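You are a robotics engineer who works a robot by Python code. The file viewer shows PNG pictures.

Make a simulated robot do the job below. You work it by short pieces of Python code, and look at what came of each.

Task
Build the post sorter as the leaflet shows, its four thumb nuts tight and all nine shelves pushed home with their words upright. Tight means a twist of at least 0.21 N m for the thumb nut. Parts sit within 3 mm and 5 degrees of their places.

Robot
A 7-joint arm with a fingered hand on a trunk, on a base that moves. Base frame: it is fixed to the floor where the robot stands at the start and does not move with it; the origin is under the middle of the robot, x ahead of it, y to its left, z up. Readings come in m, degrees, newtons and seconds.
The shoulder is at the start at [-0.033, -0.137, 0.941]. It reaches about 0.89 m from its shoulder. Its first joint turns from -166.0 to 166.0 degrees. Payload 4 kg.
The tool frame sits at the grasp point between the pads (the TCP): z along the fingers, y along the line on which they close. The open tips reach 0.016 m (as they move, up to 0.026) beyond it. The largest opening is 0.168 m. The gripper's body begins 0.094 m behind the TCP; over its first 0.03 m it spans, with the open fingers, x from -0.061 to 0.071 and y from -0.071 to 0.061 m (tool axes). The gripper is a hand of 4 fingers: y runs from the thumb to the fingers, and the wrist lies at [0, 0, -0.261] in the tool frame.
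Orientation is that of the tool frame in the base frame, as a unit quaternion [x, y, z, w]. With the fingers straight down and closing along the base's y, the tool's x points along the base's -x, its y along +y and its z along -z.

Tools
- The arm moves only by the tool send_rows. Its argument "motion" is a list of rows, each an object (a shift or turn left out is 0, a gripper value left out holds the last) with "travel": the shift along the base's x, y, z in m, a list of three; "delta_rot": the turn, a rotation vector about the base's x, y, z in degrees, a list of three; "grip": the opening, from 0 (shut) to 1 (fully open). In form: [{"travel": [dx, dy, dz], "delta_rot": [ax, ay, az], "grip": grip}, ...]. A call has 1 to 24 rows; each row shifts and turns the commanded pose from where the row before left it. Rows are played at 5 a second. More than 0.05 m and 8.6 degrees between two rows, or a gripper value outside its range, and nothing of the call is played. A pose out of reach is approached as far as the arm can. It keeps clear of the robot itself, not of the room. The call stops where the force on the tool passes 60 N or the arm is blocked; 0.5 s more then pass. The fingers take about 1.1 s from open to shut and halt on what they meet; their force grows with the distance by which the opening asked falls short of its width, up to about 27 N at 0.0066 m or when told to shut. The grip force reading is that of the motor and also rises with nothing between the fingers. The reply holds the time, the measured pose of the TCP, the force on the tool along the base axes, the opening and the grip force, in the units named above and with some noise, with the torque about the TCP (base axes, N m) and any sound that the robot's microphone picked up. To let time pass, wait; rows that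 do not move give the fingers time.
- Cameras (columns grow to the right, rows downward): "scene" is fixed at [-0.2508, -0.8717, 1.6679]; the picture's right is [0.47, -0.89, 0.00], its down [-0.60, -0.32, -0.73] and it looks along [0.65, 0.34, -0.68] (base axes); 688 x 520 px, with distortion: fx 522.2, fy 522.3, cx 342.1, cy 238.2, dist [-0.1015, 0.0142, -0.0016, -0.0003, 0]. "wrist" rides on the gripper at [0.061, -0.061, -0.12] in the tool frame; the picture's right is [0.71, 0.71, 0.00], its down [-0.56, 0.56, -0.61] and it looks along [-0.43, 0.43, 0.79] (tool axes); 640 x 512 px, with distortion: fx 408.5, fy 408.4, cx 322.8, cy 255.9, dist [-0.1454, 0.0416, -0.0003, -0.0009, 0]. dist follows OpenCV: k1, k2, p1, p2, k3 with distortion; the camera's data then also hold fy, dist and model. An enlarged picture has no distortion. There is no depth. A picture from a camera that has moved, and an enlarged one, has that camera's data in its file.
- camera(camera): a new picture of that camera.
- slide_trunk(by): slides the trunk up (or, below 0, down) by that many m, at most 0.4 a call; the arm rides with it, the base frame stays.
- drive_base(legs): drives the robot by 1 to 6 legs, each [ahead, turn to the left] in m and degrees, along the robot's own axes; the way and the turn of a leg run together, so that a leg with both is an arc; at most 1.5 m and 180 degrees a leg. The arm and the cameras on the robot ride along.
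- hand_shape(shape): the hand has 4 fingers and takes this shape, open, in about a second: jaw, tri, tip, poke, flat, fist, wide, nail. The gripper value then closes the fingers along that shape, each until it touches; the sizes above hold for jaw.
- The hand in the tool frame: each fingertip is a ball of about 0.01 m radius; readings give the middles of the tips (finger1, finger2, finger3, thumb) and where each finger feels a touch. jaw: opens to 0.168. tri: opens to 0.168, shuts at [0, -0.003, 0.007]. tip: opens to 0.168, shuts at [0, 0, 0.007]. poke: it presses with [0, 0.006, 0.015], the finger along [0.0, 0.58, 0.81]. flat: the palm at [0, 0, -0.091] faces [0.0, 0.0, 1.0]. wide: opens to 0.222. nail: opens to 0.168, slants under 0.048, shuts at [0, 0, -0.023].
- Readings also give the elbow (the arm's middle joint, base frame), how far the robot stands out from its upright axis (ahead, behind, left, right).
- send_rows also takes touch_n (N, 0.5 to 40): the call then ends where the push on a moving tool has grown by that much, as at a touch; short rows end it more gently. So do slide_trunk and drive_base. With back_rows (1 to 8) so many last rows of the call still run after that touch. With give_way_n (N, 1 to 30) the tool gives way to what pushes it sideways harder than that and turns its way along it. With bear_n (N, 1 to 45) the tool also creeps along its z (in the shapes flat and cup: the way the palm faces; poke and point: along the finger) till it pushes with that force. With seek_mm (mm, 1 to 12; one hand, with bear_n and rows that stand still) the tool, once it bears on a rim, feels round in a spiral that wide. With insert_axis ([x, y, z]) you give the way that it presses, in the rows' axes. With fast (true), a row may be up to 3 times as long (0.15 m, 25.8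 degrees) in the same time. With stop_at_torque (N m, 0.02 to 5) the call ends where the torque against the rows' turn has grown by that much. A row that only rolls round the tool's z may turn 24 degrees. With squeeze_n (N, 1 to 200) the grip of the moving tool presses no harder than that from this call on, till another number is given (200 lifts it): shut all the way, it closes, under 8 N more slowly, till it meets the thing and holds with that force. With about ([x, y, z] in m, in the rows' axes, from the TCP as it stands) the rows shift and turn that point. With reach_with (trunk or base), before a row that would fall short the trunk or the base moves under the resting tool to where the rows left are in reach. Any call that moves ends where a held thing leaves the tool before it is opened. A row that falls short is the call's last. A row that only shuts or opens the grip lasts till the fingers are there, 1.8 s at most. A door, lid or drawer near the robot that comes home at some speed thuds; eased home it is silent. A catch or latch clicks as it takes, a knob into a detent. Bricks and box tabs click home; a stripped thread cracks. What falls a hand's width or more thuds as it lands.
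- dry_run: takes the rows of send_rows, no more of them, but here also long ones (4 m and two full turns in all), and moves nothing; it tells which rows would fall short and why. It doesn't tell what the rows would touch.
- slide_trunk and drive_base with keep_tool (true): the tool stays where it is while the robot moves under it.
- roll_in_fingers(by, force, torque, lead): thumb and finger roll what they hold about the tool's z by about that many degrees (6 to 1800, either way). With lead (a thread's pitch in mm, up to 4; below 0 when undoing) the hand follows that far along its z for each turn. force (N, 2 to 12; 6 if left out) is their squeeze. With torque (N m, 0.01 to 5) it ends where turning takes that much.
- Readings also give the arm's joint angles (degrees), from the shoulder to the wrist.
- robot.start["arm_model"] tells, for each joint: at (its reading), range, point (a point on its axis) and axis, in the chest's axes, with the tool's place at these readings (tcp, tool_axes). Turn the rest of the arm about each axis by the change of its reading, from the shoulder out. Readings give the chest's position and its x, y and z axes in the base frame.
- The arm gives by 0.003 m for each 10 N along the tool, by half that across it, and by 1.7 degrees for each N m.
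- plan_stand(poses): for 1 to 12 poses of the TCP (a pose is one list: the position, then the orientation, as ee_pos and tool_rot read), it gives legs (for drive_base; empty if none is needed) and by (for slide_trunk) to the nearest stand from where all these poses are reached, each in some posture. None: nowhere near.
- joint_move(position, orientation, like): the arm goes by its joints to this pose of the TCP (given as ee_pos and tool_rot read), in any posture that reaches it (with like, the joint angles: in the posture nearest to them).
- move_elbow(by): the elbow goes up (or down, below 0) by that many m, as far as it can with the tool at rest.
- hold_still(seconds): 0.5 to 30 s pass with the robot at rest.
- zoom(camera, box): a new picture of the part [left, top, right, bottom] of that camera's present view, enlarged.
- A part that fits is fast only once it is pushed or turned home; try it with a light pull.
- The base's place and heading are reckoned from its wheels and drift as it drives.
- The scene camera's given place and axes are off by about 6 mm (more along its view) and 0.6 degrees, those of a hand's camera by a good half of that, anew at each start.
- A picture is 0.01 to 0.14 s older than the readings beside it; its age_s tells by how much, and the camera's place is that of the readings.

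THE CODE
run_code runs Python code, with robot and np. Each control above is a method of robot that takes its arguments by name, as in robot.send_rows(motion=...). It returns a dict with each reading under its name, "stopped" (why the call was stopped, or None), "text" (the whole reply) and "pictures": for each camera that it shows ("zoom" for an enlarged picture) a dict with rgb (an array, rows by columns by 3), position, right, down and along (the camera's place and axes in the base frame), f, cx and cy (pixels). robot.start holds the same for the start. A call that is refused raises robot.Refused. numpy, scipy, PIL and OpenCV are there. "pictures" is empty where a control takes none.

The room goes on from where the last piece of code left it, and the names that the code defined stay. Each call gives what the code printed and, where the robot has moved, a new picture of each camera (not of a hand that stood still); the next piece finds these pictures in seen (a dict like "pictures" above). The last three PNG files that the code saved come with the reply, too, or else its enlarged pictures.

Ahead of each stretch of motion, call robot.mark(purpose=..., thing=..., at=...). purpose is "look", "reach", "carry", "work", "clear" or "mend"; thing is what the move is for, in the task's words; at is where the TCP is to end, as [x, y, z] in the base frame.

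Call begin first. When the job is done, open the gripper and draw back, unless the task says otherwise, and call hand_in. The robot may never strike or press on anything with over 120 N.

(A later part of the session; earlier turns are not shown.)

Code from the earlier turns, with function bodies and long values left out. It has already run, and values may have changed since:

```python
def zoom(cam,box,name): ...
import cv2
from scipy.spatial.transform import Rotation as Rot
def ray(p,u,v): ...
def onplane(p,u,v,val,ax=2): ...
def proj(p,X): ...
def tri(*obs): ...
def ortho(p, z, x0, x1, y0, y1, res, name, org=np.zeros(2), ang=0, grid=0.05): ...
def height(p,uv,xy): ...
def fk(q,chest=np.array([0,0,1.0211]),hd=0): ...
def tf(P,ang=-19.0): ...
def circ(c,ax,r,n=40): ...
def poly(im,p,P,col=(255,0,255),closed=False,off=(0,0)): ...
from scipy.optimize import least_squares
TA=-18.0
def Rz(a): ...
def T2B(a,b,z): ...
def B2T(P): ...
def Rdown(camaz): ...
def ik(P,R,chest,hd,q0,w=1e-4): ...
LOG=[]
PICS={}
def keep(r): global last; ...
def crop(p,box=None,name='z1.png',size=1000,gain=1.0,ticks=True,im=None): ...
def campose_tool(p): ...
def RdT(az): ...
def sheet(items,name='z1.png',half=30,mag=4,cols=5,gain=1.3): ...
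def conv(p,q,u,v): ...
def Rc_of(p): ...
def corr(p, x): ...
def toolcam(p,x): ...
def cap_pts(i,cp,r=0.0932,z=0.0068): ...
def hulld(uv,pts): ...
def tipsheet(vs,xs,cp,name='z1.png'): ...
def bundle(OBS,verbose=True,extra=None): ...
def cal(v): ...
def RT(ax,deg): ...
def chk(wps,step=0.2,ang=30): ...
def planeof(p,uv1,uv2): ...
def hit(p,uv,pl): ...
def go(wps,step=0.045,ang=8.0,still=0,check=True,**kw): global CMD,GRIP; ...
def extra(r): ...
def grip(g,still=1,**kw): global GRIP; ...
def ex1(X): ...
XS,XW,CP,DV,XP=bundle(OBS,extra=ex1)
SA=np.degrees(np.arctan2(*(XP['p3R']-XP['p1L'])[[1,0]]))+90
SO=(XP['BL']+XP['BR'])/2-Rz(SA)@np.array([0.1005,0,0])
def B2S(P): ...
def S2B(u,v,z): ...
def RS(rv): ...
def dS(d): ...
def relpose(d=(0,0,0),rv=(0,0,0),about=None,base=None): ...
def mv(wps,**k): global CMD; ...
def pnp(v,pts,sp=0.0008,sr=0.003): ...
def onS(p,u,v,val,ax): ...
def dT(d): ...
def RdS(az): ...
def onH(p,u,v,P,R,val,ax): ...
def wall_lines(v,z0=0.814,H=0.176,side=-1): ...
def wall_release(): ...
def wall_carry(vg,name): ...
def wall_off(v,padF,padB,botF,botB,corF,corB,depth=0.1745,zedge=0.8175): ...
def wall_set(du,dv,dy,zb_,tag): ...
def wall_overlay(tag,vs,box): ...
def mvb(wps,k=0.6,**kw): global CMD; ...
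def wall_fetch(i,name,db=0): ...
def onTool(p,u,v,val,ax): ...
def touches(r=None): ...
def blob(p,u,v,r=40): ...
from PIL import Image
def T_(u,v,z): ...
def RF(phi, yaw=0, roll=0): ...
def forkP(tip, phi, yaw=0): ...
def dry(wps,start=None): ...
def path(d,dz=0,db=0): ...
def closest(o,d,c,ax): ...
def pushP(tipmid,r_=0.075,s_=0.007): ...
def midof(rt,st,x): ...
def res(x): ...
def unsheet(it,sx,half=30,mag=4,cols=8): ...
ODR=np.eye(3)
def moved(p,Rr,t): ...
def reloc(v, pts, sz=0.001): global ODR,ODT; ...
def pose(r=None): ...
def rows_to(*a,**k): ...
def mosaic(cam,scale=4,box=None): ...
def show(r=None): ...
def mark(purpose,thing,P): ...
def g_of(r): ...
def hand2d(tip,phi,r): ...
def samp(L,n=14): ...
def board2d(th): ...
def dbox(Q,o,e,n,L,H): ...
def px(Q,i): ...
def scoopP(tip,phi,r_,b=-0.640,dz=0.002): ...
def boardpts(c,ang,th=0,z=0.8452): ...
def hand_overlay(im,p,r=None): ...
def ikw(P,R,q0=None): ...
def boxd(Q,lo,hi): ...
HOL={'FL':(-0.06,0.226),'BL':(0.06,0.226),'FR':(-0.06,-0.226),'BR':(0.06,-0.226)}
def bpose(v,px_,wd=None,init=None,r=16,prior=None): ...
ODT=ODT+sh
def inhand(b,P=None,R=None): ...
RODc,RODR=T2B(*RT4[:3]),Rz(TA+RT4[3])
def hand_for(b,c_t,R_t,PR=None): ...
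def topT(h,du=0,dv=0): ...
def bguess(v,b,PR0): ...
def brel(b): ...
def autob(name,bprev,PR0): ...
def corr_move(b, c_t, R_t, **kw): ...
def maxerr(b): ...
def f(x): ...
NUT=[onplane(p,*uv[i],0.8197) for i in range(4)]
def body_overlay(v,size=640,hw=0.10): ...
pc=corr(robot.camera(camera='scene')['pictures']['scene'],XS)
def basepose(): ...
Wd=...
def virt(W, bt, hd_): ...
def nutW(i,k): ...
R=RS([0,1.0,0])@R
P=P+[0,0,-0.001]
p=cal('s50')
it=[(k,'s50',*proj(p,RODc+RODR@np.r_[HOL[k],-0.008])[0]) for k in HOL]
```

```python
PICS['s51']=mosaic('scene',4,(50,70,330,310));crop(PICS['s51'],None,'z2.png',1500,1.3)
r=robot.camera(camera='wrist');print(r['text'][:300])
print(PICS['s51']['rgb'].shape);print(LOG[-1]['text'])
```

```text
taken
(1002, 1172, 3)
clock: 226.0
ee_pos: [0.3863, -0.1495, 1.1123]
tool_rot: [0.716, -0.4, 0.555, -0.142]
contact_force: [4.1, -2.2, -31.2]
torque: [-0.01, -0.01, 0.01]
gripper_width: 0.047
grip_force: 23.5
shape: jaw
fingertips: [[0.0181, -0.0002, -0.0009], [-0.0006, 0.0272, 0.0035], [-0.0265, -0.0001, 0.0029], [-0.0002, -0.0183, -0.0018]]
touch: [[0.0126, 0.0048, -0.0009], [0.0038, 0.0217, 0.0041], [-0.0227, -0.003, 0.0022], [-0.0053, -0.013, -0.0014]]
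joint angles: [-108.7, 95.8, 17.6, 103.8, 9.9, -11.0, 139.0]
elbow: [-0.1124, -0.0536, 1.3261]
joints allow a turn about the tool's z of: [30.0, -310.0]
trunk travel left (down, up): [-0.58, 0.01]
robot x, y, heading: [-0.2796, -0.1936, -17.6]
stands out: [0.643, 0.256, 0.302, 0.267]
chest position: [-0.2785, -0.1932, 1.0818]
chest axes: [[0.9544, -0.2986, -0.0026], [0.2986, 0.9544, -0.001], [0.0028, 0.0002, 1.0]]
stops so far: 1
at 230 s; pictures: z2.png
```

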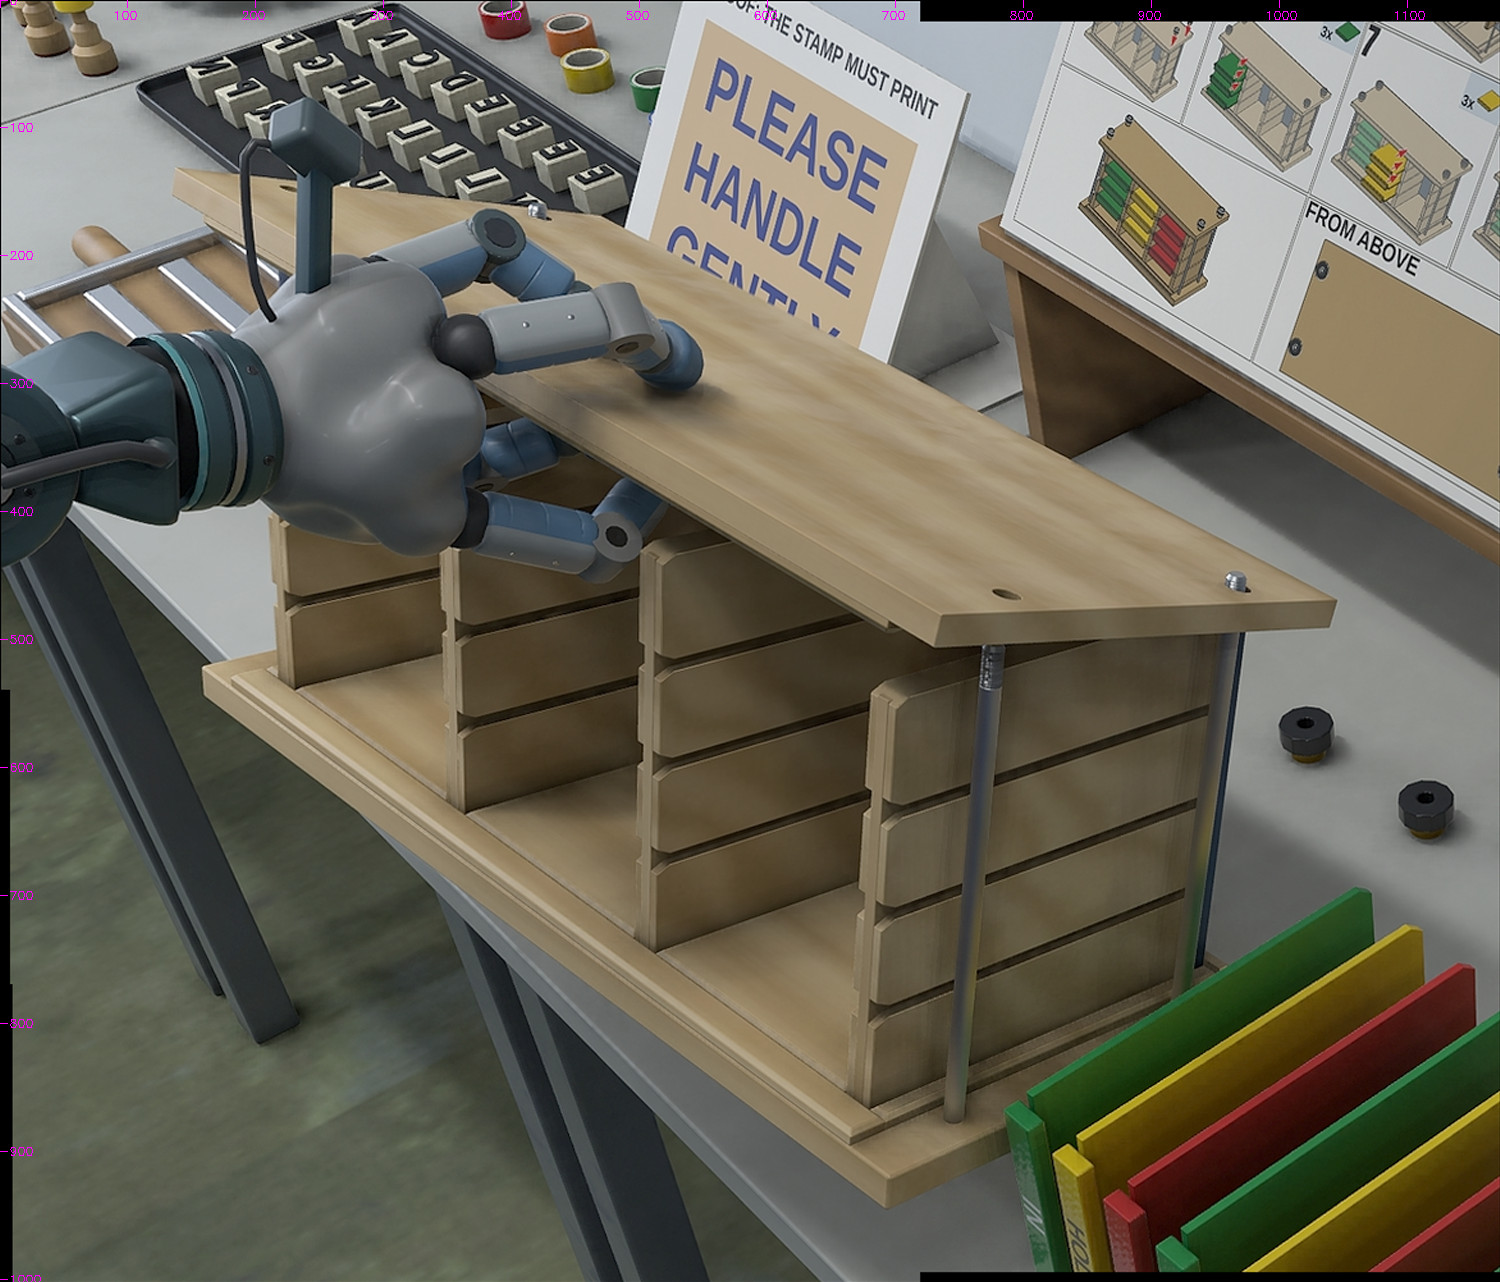

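```python
p=cal('s51');s=1172/1500
BP=[((-0.1005,-0.2396,0.014),(888,1178)),((-0.1005,0.2396,0.014),(203,667)),((-0.0596,-0.2267,0.014),(955,1118)),((0.0596,-0.2267,0.216),(1236,577)),((0.0596,0.2267,0.216),(537,205))]
def mk(x): return T2B(*x[:3]),Rz(TA)@Rot.from_euler('xyz',x[3:],degrees=True).as_matrix()
Xb=np.array([b[0] for b in BP]);Ub=np.array([b[1] for b in BP])*s
s_=least_squares(lambda x:(proj(p,mk(x)[0]+Xb@mk(x)[1].T)-Ub).ravel(),[0.39,-0.03,0.89,0,12,3],x_scale=[.001]*3+[.3]*3)
c,Rb=mk(s_.x);E=[c+Rb@[0.1005,v,0] for v in (0.2396,-0.2396)];print(s_.x.round(3),s_.fun.round(1),B2T(np.array(E)).round(3))
P,R=pose();zmin=min(E[0][2],E[1][2])
if np.abs(s_.fun).max()<5 and 0.82<zmin<0.92:
    d=S2B(0.085,0,0)-(E[0]+E[1])/2;d[2]=0;drop=zmin-0.80
else: d=dT([0.10,0.033,0]);drop=0.04
print(B2T(d),drop)
mark('mend','post sorter',P+d-[0,0,drop])
ts=np.linspace(0,1,11)[1:];sm=ts*ts*(3-2*ts)
rows=[];prev=np.zeros(3)
for k in sm: cur=(d-[0,0,max(drop-0.03,0)])*k;rows.append(dict(travel=(ODR.T@(cur-prev)).tolist()));prev=cur
r=keep(robot.send_rows(motion=rows));show(r)
if not r['stopped']:
    r=keep(robot.send_rows(motion=[dict(travel=[0,0,-0.005])]*11,touch_n=12));show(r);extra(r)
CMD=None
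```

```text
[ 0.389 -0.029  0.877 -0.476 16.44   4.898] [ 0.9 -1.8  1.1 -0.2 -1.8  2.1  1.  -0.2 -1.2  0.1] [[ 0.464  0.218  0.847]
 [ 0.506 -0.259  0.85 ]]
[0.1241 0.0359 0.    ] 0.04650391042123547
t 232.2 stop None T [0.5329 0.0111 1.0901] F [  0.5   0.2 -36.7] M [0.07 0.14 0.02] w 0.0476 gf 25.5 q [-90.7, 76.5, 34.4, 82.0, 11.0, -5.5, 138.7] chest z 1.0837
t 234.6 stop stopped in row 9: the force on the tool changed by as much as was asked; the commanded pose now lies on the row's line, as far along as the tool got T [0.5316 0.0124 1.0595] F [ -3.2  -0.7 -21.2] M [0.05 0.1  0.01] w 0.0479 gf 24.3 q [-92.8, 78.6, 38.3, 82.5, 11.3, -10.3, 139.7] chest z 1.0824
   ['touch: [[0.0121, 0.0045, -0.0022], [0.0043, 0.0244, 0.0041], [-0.0229, -0.0045, 0.0042], [-0.0049, -0.0149, -0.0021]]', "stopped in row 9: the force on the tool changed by as much as was asked; the commanded pose now lies on the row's line, as far along as the tool got"]
at 235 s; pictures: scene, wrist
```

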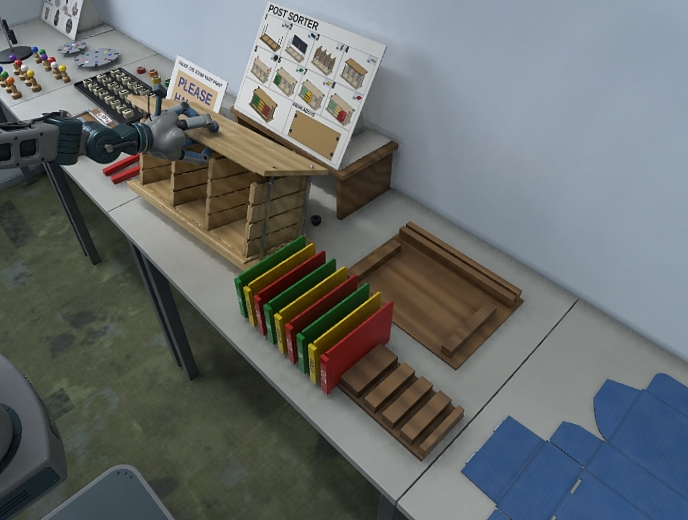

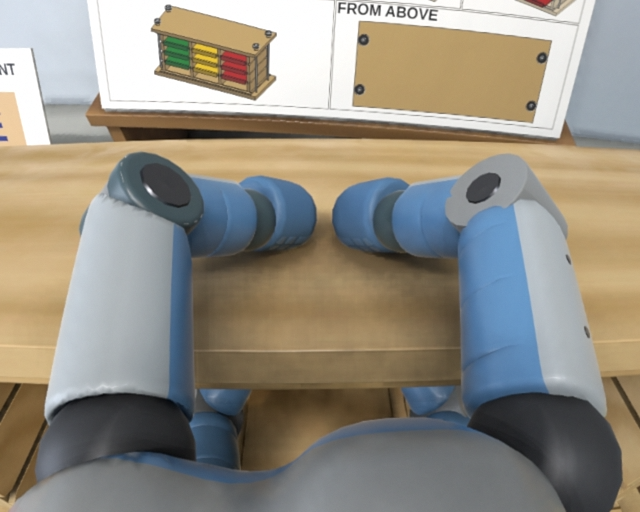

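```python
P,R=pose();piv=S2B(0.085,0,0.80)
wps=[]
for k in (4,8,12,16):
    Q=RS([0,-k,0]);wps.append((piv+Q@(P-piv)+[0,0,-0.004*k/16],Q@R,None))
mark('mend','post sorter',wps[-1][0])
r=mv(wps,step=0.008,ang=1.5,check=False,still=2);touches()
PICS['s52']=mosaic('scene',5,(80,60,330,290));crop(PICS['s52'],None,'z2.png',1500,1.3);print(PICS['s52']['rgb'].shape)
```

```text
t 237.8 stop None T [0.4619 0.0075 1.0287] F [-9.  -3.7 -9.6] M [ 0.04  0.27 -0.06] w 0.0487 gf 26.4 q [-107.6, 89.6, 45.5, 96.1, 22.9, -46.3, 151.4] chest z 1.0838
   ['mean force: [-10.08, -0.47, -9.75]', 'touch: [[0.0133, 0.0042, -0.0017], [0.004, 0.0227, 0.0046], [-0.022, -0.0042, 0.0022], [-0.0054, -0.014, -0.0015]]']
   err mm [-1.3 -1.2  4.7] deg [ 0.14 -1.17  0.08] tips [[0.0179, 0.0004, -0.0003], [-0.0009, 0.0271, 0.0034], [-0.0266, -0.0002, 0.0019], [0.0002, -0.0185, -0.0011]]
  tips T [[0.4629, -0.0051, 1.0414], [0.4653, -0.0114, 1.0092], [0.462, 0.026, 1.0095], [0.4608, 0.0207, 1.0416]]
  touch [[0.0133, 0.0042, -0.0017], [0.004, 0.0227, 0.0046], [-0.022, -0.0042, 0.0022], [-0.0054, -0.014, -0.0015]]
  touch T [[0.4612, -0.0048, 1.0355], [0.4668, -0.0115, 1.0157], [0.4626, 0.0258, 1.0155], [0.46, 0.0213, 1.0345]]
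(1191, 1300, 3)
at 238 s; pictures: scene, wrist, z2.png
```

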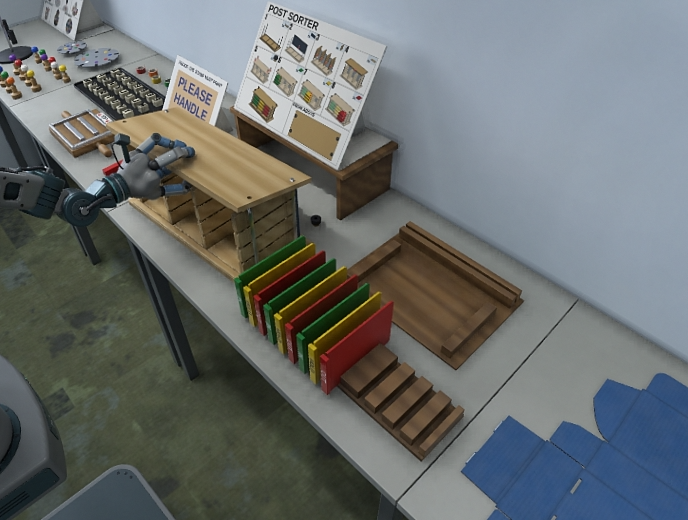

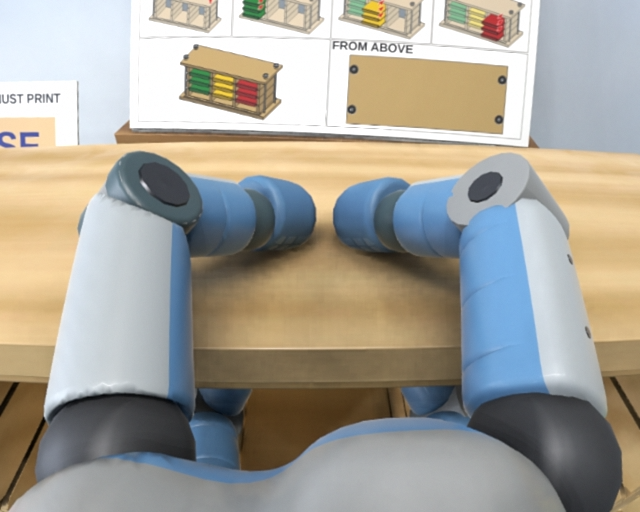

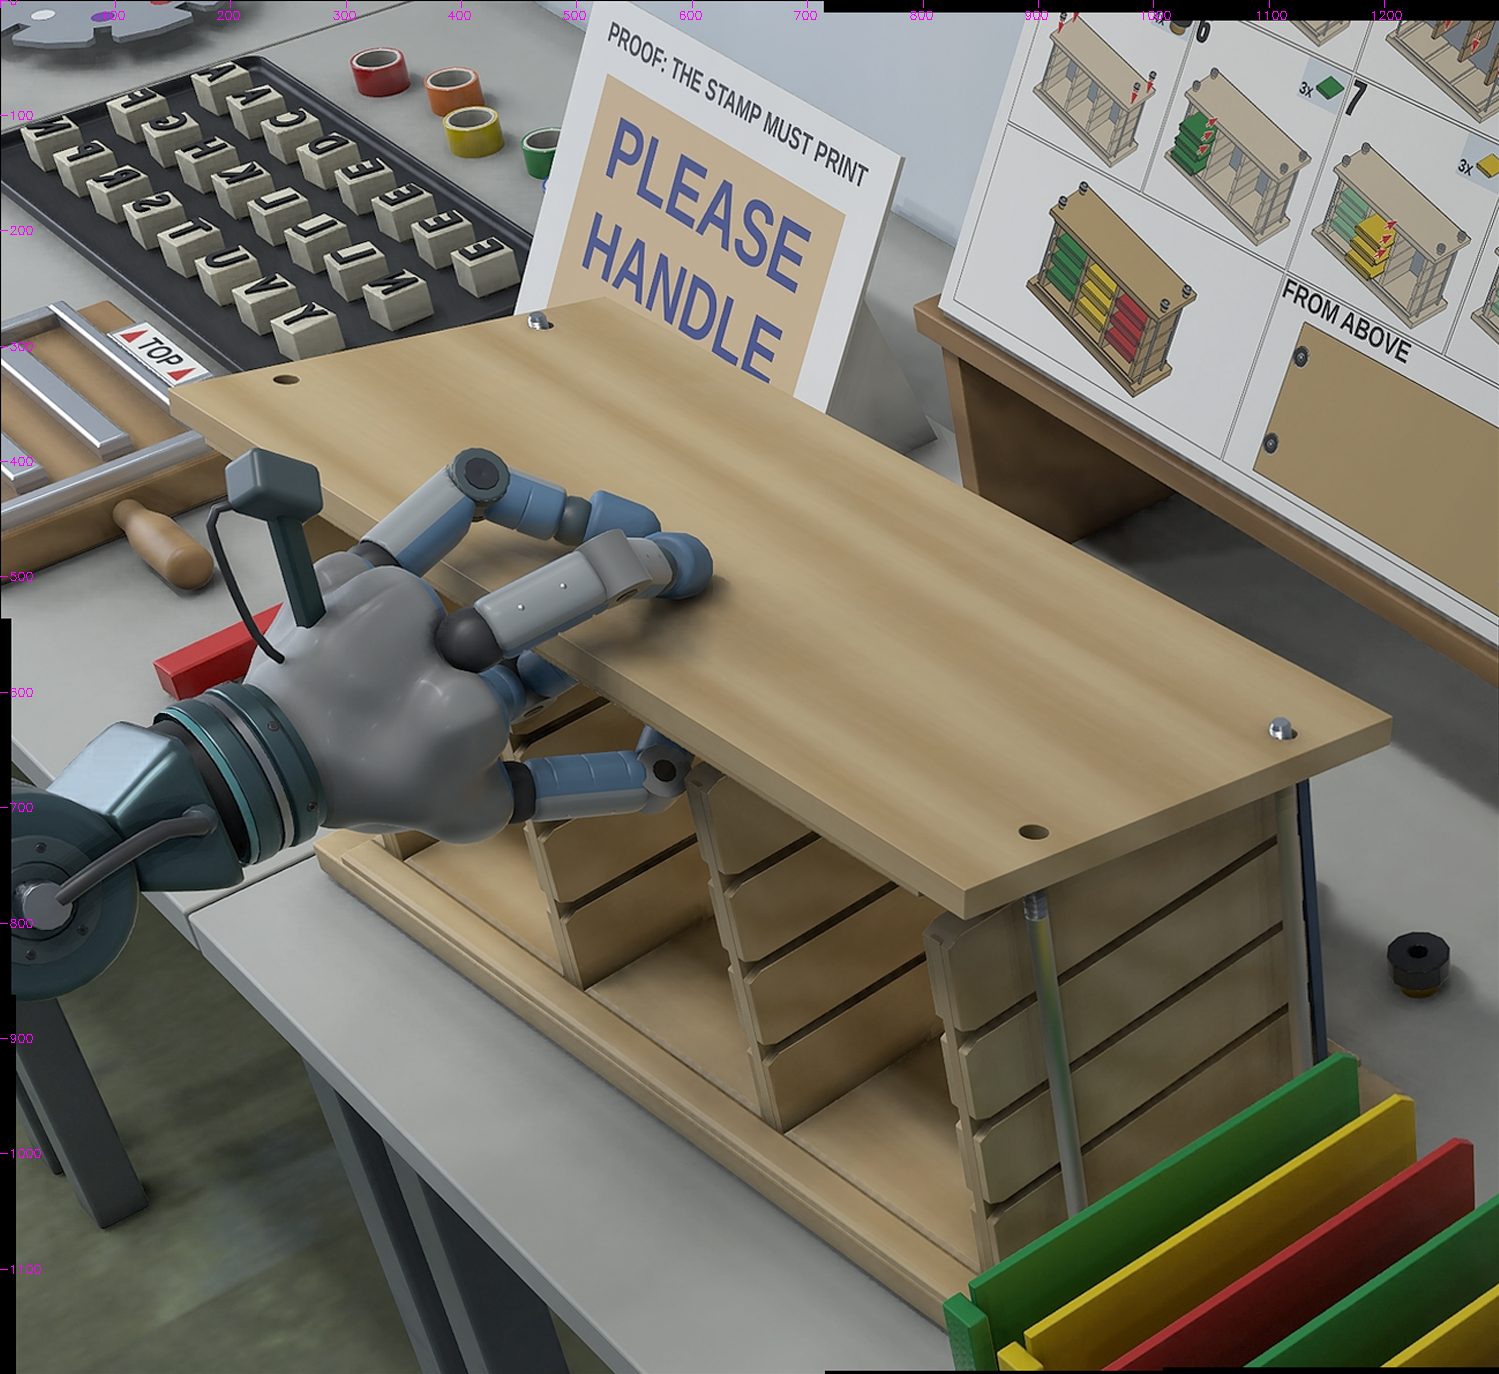

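```python
s=1300/1500
pp={'bFL':(314,847),'tipBL':(538,316),'tipBR':(1280,723),'thrFR':(1036,920),'cFR':(966,890),'cBR':(1392,717),'cFL':(171,388),'cBL':(605,297),'w2':(585,988),'w3':(781,1131)}
it=[(k,'s52',x*s,y*s) for k,(x,y) in pp.items()];sheet(it,half=25,mag=6,cols=5)
b52=bpose('s52',{'FL':(286,380),'FR':(1033,832),'cFR':(966,890),'cBR':(1392,717),'cFL':(171,388),'cBL':(605,297)},1500,[0.5,0,1.02,4,12,0],r=18);inhand(b52)
```

```text
s52 centre [0.5085 0.0094 1.0222] yaw,pitch,roll [ 4.43 11.58 -0.85] sd [0.0007 0.0014 0.001  0.0558 0.1243 0.0624] res [ 0.5  0.   0.3  0.1 -0.5 -0.2 -0.3 -0.1 -1.2 -0.   0.  -0.1]
edge mid in hand s,lat,h [-0.0556 -0.0032  0.003 ] rel yaw,pitch,roll [1.58 8.73 1.12]
at 238 s; pictures: z1.png
```

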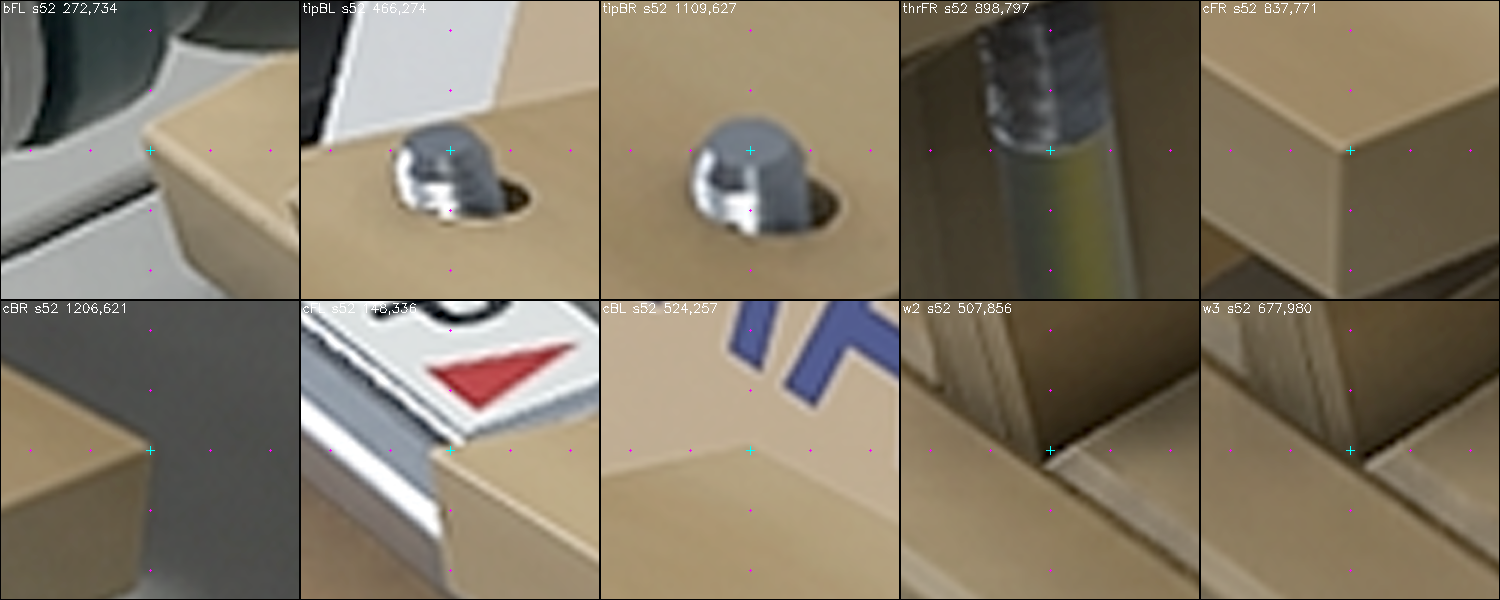

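```python
uv=unsheet(it,[(143,134),(441,140),(750,141),(1050,127),(1341,152),(150,449),(431,453),(748,445),(1042,467),(1363,467)],half=25,mag=6,cols=5)
s=PICS['s42']['rgb'].shape[1]/1500
it0=[(k,'s42',x*s,y*s) for k,(x,y) in {'bFL':(192,728),'thrFR':(991,820),'w2':(495,895),'w3':(716,1058)}.items()];sheet(it0,half=30,mag=5,cols=4)
p=cal('s52')
M=[(np.r_[HOL['BL'],0],uv[1]),(np.r_[HOL['BR'],0],uv[2])]
```

```text
at 238 s; pictures: z1.png
```

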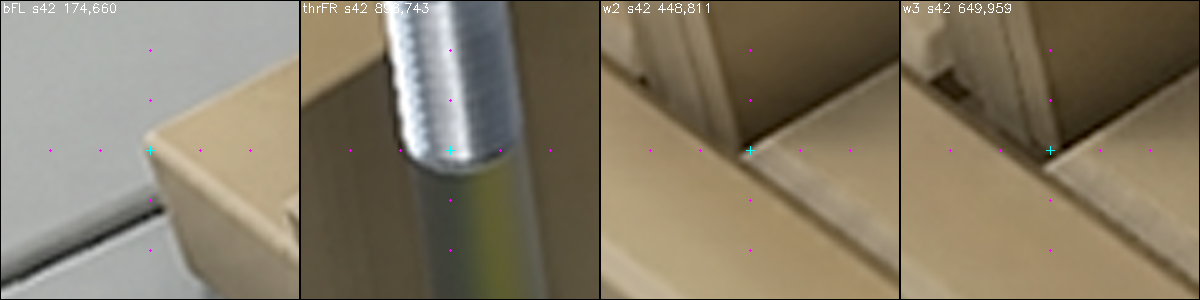

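```python
uv0=unsheet(it0,[(145,139),(466,147),(740,157),(1044,168)],half=30,mag=5,cols=4);p0=cal('s42')
loc=lambda X:(X-RODc)@RODR
FEAT={'bFL':loc(onplane(p0,*uv0[0],0.814)),'w2':loc(onplane(p0,*uv0[2],0.818)),'w3':loc(onplane(p0,*uv0[3],0.818))}
o,d=ray(p0,*uv0[1]);t,e=closest(o,d,RODc+RODR@np.r_[HOL['FR'],0],np.array([0,0,1.]));FEAT['thrFR']=np.r_[HOL['FR'],t];print(FEAT,e)
M=[(np.r_[HOL['BL'],0],uv[1]),(np.r_[HOL['BR'],0],uv[2]),(FEAT['bFL'],uv[0]),(FEAT['thrFR'],uv[3]),(FEAT['w2'],uv[8]),(FEAT['w3'],uv[9])]
s_=least_squares(lambda x:np.concatenate([proj(p,mk(x)[0]+mk(x)[1]@X)[0]-u for X,u in M]),[0.51,0.01,1.016,0,0,4],x_scale=[.001]*3+[.3]*3);print('free',s_.x.round(4),s_.fun.round(1))
s_=least_squares(lambda x:np.concatenate([proj(p,T2B(x[0],x[1],1.0158)+Rz(TA+x[2])@X)[0]-u for X,u in M]),[0.51,0.01,4],x_scale=[.001]*2+[.3]);print('flat',s_.x.round(4),s_.fun.round(1))
RODc0,RODR0=RODc,RODR
RODc,RODR=T2B(s_.x[0],s_.x[1],1.0158),Rz(TA+s_.x[2])
s=1300/1500
b52=bpose('s52',{'FL':(286*s,380*s),'FR':(1033*s,832*s),'cFR':uv[4],'cBR':uv[5],'cFL':uv[6],'cBL':uv[7]},None,[0.5,0,1.02,4,12,0],r=18)
def bpose_fix(b):
    return b
brel(b52);inhand(b52)
```

```text
{'bFL': array([-0.1023,  0.238 , -0.2018]), 'w2': array([-0.0851,  0.0583, -0.1978]), 'w3': array([-0.0851, -0.0749, -0.1978]), 'thrFR': array([-0.06  , -0.226 , -0.0174])} 0.0002596490950431773
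free [ 0.5051  0.0076  1.0179 -0.0808  0.6381  4.2972] [ 0.   0.2  0.  -0.2 -0.1 -0.2 -0.   0.1  0.2 -0.  -0.1  0.1]
flat [0.5054 0.0103 4.4557] [-3.   0.5 -2.6 -0.6  2.1  0.3 -0.9  1.9  2.6 -0.4  2.4 -0.9]
s52 centre [0.5078 0.0083 1.0232] yaw,pitch,roll [ 4.4  11.49 -0.89] sd [0.0007 0.0014 0.001  0.0557 0.1241 0.0623] res [ 0.   0.   0.1  0.2 -0.  -0.2 -0.1 -0.2 -0.1 -0.2  0.2  0.1]
vs rods: u,v,h mm [ 2.3 -2.2 -3.6] yaw,pitch,roll [-0.15 11.53  0.02]
   FL [ 1.9 -2.1  8.6]   BL [ -0.5  -2.4 -15.4]   FR [ 0.7 -2.1  8.7]   BR [ -1.7  -2.4 -15.3]
edge mid in hand s,lat,h [-0.0565 -0.0043  0.0037] rel yaw,pitch,roll [1.55 8.64 1.08]
at 238 s; pictures: none, as the robot has not moved
```

```python
P,R=pose();mark('mend','top board',P+dS([-0.005,-0.001,-0.03]))
r=go([(CMD[0]+dS([-0.0055,-0.0012,-0.003]),RS([0,-2.5,0])@CMD[1],None)],step=0.003,check=False,still=3)
r=go([(CMD[0]+dS([-0.0015,0,-0.014]),RS([0,-3.5,0])@CMD[1],None)],step=0.002,touch_n=11,check=False,still=2)
PICS['s53']=mosaic('scene',5,(80,60,330,290));crop(PICS['s53'],None,'z2.png',1400,1.3)
```

```text
t 239.4 stop None T [0.4608 0.0075 1.0267] F [-1.6  0.  -6.9] M [0.01 0.21 0.03] w 0.0486 gf 27.1 q [-108.6, 89.9, 47.6, 95.4, 25.7, -49.3, 153.9] chest z 1.0829
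   ['mean force: [-3.24, 0.55, -8.95]', 'touch: [[0.0127, 0.004, -0.0018], [0.0035, 0.0228, 0.0044], [-0.0222, -0.0042, 0.0031], [-0.0058, -0.0141, -0.0022]]']
   err mm [3.  0.2 5.7] deg [ 0.01 -0.76 -0.03] tips [[0.0179, 0.0004, -0.0003], [-0.0009, 0.0271, 0.0034], [-0.0266, -0.0002, 0.0019], [0.0002, -0.0185, -0.0011]]
t 241.9 stop None T [0.4597 0.0079 1.0101] F [ 0.6 -1.1 -7.3] M [-0.    0.17 -0.01] w 0.0486 gf 26.9 q [-109.9, 90.2, 53.8, 92.3, 31.2, -55.1, 159.2] chest z 1.0828
   ['mean force: [0.17, -0.7, -6.13]', 'touch: [[0.012, 0.0034, -0.0015], [0.0051, 0.0228, 0.0038], [-0.0216, -0.0039, 0.0031], [-0.0051, -0.0134, -0.0025]]']
   err mm [3.5 0.7 3.1] deg [ 0.15 -0.89  0.09] tips [[0.0168, -0.0004, -0.001], [-0.0009, 0.0271, 0.0034], [-0.0254, 0.0006, 0.0032], [0.0002, -0.0185, -0.0011]]
at 242 s; pictures: scene, wrist, z2.png
```

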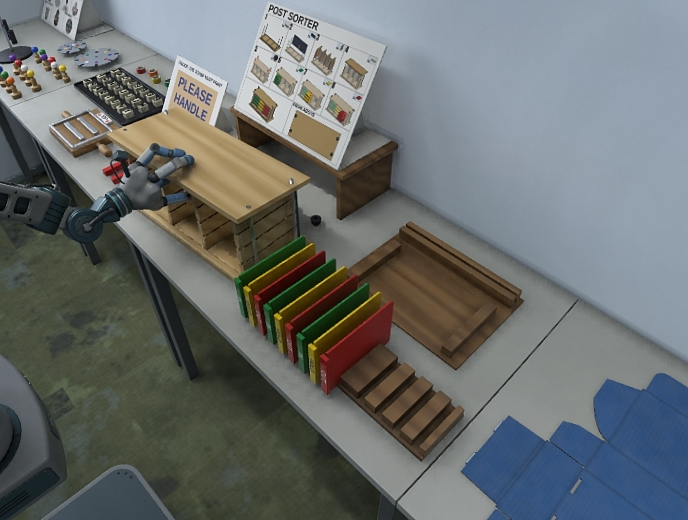

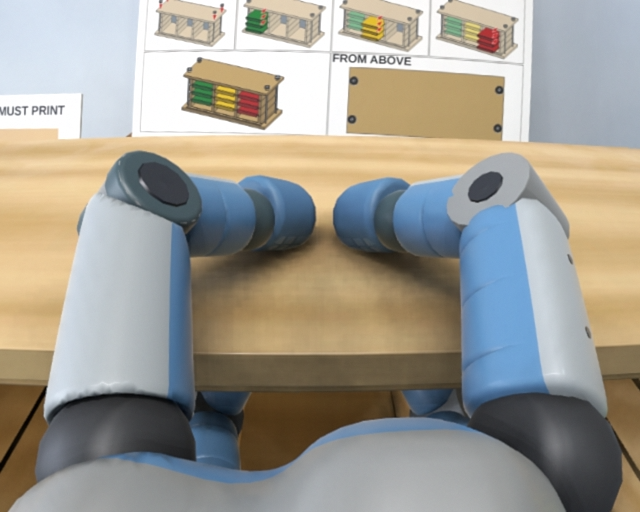

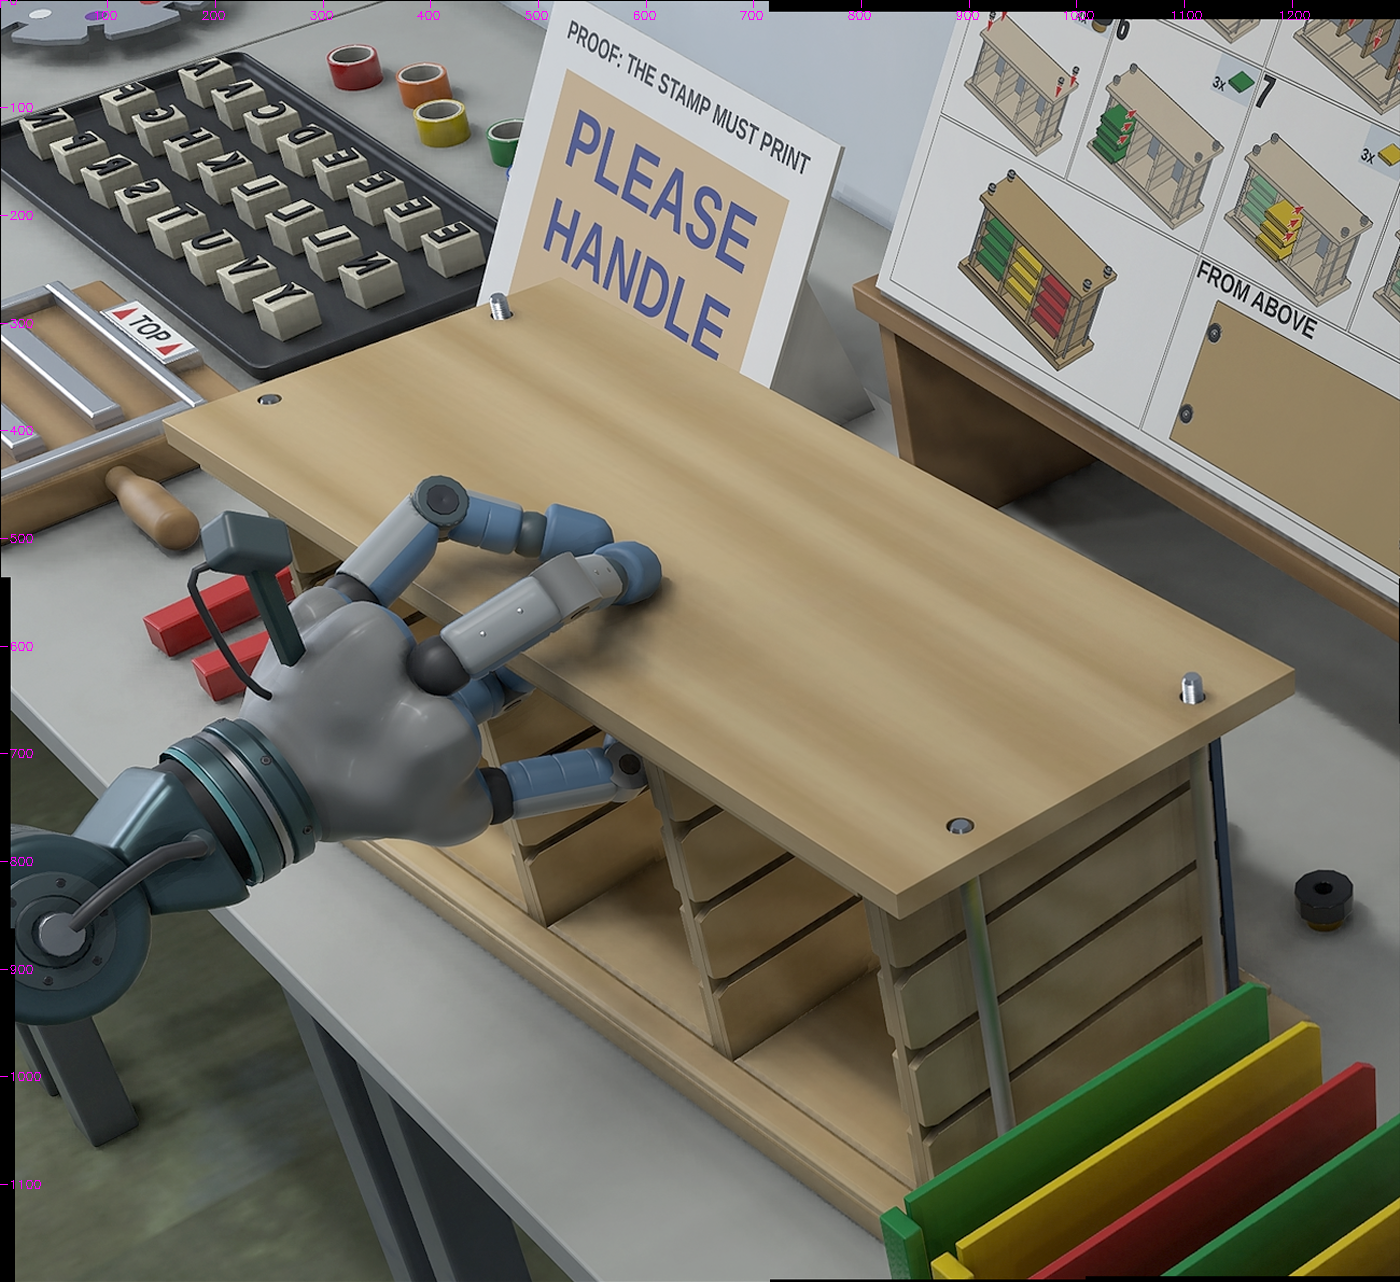

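```python
r=go([(CMD[0]+dS([0,0,-0.017]),CMD[1],None)],step=0.002,touch_n=10,check=False,still=2)
PICS['s54']=mosaic('scene',6,(90,70,330,300));crop(PICS['s54'],None,'z2.png',1400,1.3)
p=cal('s54');it=[(k,'s54',*proj(p,RODc+RODR@np.r_[HOL[k],-0.008])[0]) for k in HOL];sheet(it,half=45,mag=4,cols=4)
```

```text
t 244.2 stop stopped in row 9: the force on the tool changed by as much as was asked; the commanded pose now lies on the row's line, as far along as the tool got T [0.4587 0.0074 1.0023] F [ 1.1 -0.3 -5.5] M [0.02 0.1  0.02] w 0.0486 gf 26.9 q [-109.9, 90.2, 55.8, 91.4, 32.3, -56.4, 160.4] chest z 1.0827
   ['touch: [[0.0125, 0.0035, -0.0018], [0.0051, 0.0214, 0.0031], [-0.0206, -0.0036, 0.0021], [-0.0053, -0.013, -0.0023]]', "stopped in row 9: the force on the tool changed by as much as was asked; the commanded pose now lies on the row's line, as far along as the tool got"]
   err mm [ 2.4  0.2 12.3] deg [ 0.25 -1.31  0.08] tips [[0.0165, 0.0003, -0.0025], [-0.0009, 0.0271, 0.0034], [-0.0254, 0.0006, 0.0032], [0.0002, -0.0185, -0.0011]]
at 244 s; pictures: scene, wrist, z2.png, z1.png
```

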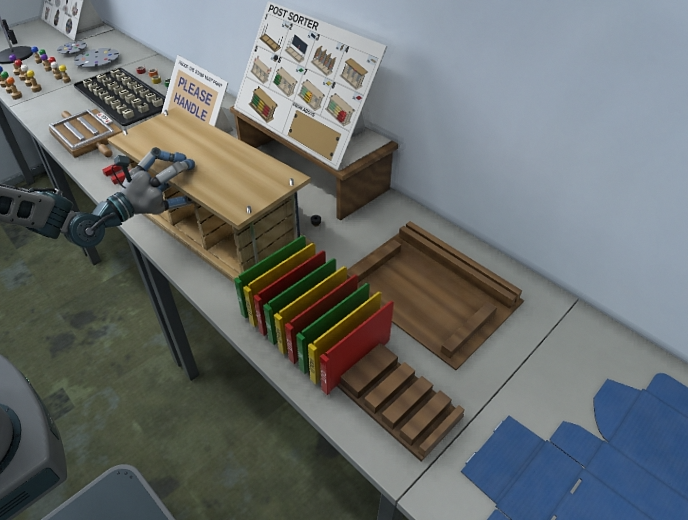

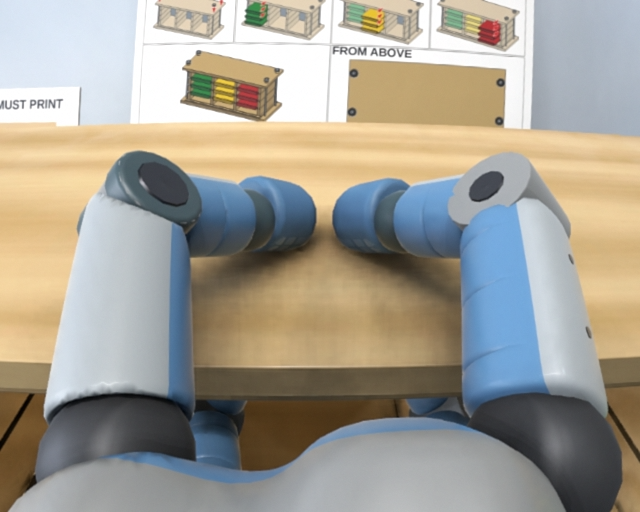

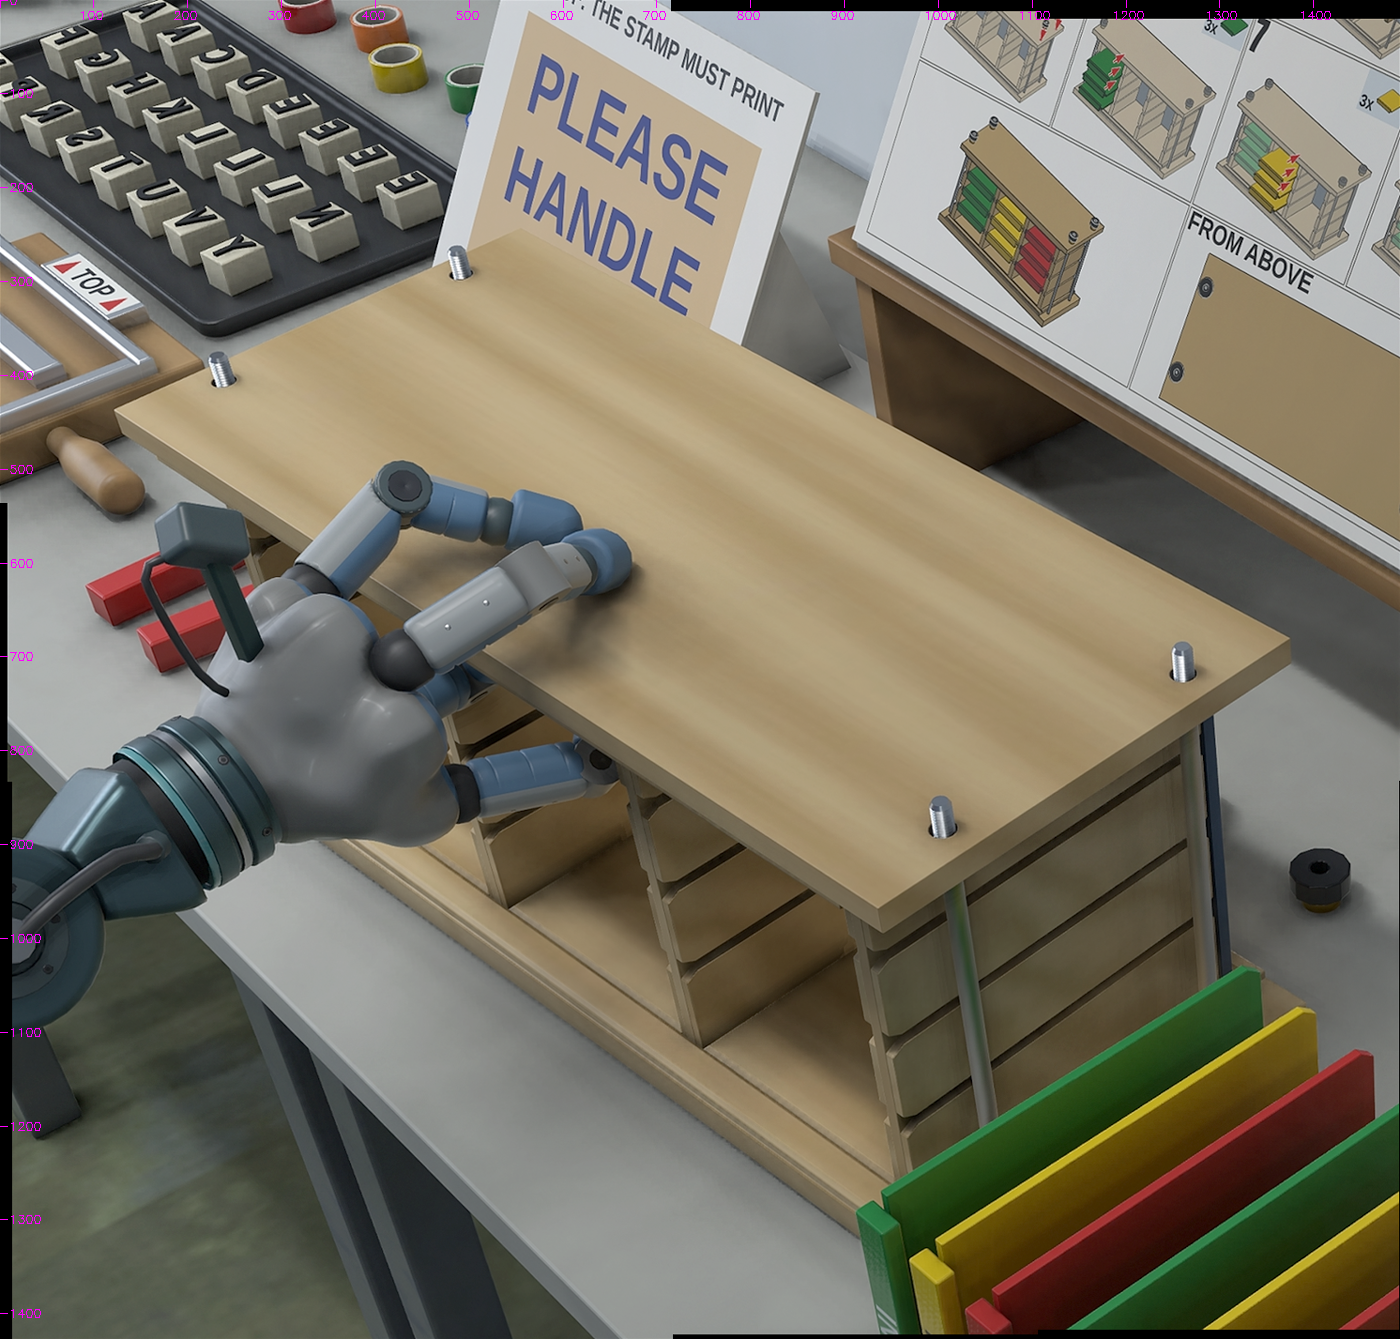

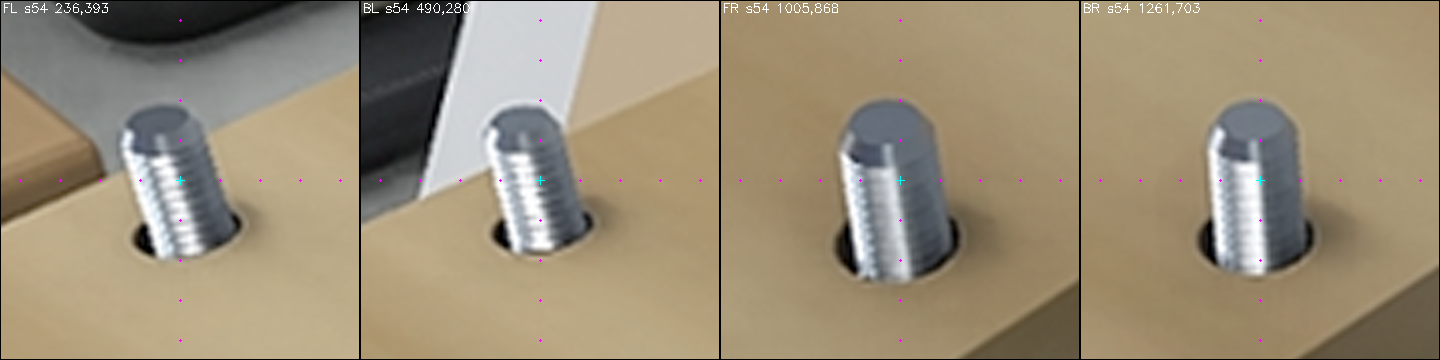

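```python
uv=unsheet(it,[(160,121),(524,122),(888,121),(1253,121)],half=45,mag=4,cols=4);uvh=unsheet(it,[(188,232),(543,230),(898,243),(1256,239)],half=45,mag=4,cols=4);p=cal('s54')
def fit4(p,uv,z=None):
    s_=least_squares(lambda x:np.concatenate([proj(p,T2B(x[0],x[1],x[2] if z is None else z)+Rz(TA+x[3])@np.r_[HOL[k],0])[0]-u for k,u in zip(HOL,uv)]),[0.505,0.01,1.016,4],x_scale=[.001]*3+[.3]);print(s_.x.round(4),s_.fun.round(1));return s_.x
x=fit4(p,uv);x=fit4(p,uv,1.0158);RODc,RODR=T2B(x[0],x[1],1.0158),Rz(TA+x[3]);RT4=np.r_[x[:2],1.0158,x[3]]
fit4(p,uvh)
SO0,SA0=SO.copy(),SA
SO=np.r_[RODc[:2],0];SA=TA+x[3]
P,R=pose();mark('clear','top board',P+dS([-0.075,-0.004,0.0]))
r=grip(0.345,still=3);touches()
def free(): return last['grip_force']<2 and not any(t is not None for t in (last.get('touch') or []))
print('free',free())
if free():
    P,R=pose();wps=[(P+dS([-0.078,-0.003,-0.002]),RS([0,3,0])@R,None)]
    r=mv(wps,step=0.01,touch_n=4);touches()
```

```text
[0.5049 0.0098 1.0148 4.4145] [-0.2  0.   0.2  0.2 -0.2 -0.2  0.2  0. ]
[0.5042 0.0086 0.9898 4.3817] [-0.7 -0.6  0.1 -0.5 -0.2  0.2  0.7  0.2]
[0.5038 0.0093 1.0028 4.4041] [-0.5  0.1  0.5  0.2 -0.1 -0.3  0.2  0.1]
t 246.7 stop None T [0.4586 0.0075 1.0025] F [ 0.3 -0.1 -0.3] M [0.02 0.02 0.02] w 0.056 gf 0.1 q [-109.8, 90.1, 55.9, 91.4, 32.2, -56.4, 160.4] chest z 1.0828
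   ['mean force: [-0.19, 0.03, -2.13]']
   tips [[0.022, 0.0001, -0.0013], [0.0, 0.0323, 0.0029], [-0.0307, -0.0001, 0.003], [0.0002, -0.0236, -0.0007]]
  tips T [[0.4571, -0.0079, 1.0182], [0.4639, -0.0156, 0.9803], [0.4618, 0.029, 0.9806], [0.4561, 0.0243, 1.0189]]
free True
t 250.2 stop None T [ 0.3814 -0.0023  0.9962] F [-0.1  1.2  0.1] M [0.03 0.05 0.01] w 0.0587 gf 0.0 q [-127.6, 102.7, 51.9, 100.0, 41.1, -54.6, 168.8] chest z 1.0848
   err mm [ 0.3 -0.8 -4.3] deg [-0.32  0.29  0.21] tips [[0.0382, -0.0004, 0.006], [0.0001, 0.0381, 0.0065], [-0.0381, -0.0001, 0.0063], [0.0007, -0.0392, 0.0062]]
  tips T [[0.3887, -0.0279, 1.0242], [0.3893, -0.0297, 0.9701], [0.3863, 0.0242, 0.9685], [0.3861, 0.026, 1.0236]]
at 250 s; pictures: scene, wrist
```

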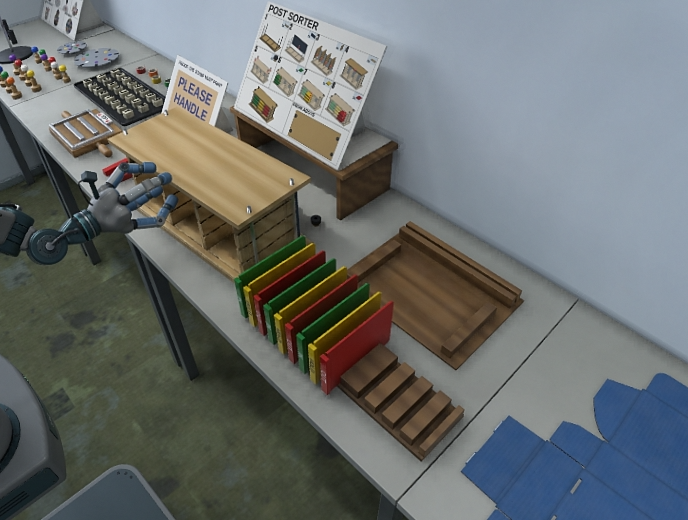

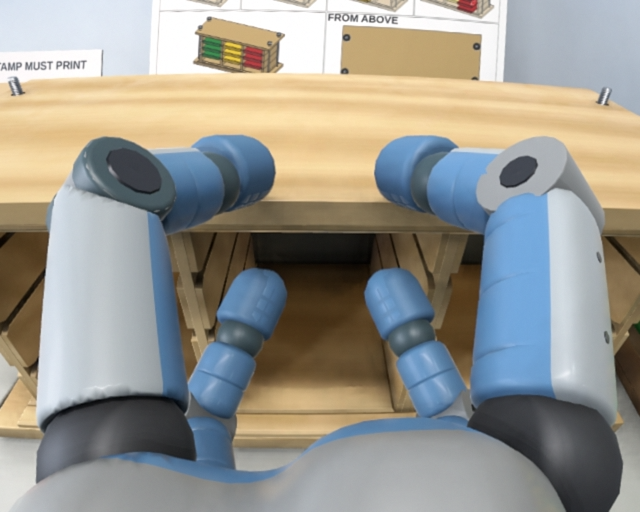

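```python
PICS['w55']=mosaic('wrist',3);PICS['s55']=mosaic('scene',6,(100,90,330,300))
def sorter_overlay(im,p,grooves=True):
    for v in (0.2,0.0668,-0.0668,-0.2):
        for dv in (0.007,-0.007): poly(im,p,np.array([S2B(-0.0835,v+dv,0.82),S2B(-0.0835,v+dv,0.985)]),(0,255,255))
        if grooves:
            for z in (0.8585,0.9005,0.9425): poly(im,p,np.array([S2B(-0.0835,v-0.007,z),S2B(0.0835,v-0.007,z)]),(255,0,255))
    poly(im,p,np.array([S2B(u,v,1.003) for u,v in ((-0.1025,0.2405),(0.1025,0.2405),(0.1025,-0.2405),(-0.1025,-0.2405))]),(255,255,0),True)
    poly(im,p,np.array([S2B(0.091,-0.207,0.82),S2B(0.091,-0.207,0.985)]),(255,255,0))
for v,nm in (('s55','z1.png'),('w55','z2.png')):
    p=cal(v);im=p['rgb'].copy();sorter_overlay(im,p,False);crop(p,None,nm,1400,1.4,im=im)
P,R=pose()
Wr=[(P+dS([-0.006,0,0.05]),RS([0,5,0])@R,None),(P+dS([0.0,-0.01,0.125]),RS([0,18,0])@R,None)]
print(dry(Wr)[:100])
print([B2S(X).round(4).tolist() for X in NUT])
```

```text
every row is in reach
fingertips at the last pose, as now bent (base frame): [[0.366, -0.158, 1.148]
[[0.2021, 0.1726, 0.8197], [0.1854, 0.0601, 0.8197], [0.1687, -0.1057, 0.8197], [0.1657, -0.1903, 0.8197]]
at 250 s; pictures: scene, wrist, z1.png, z2.png
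```

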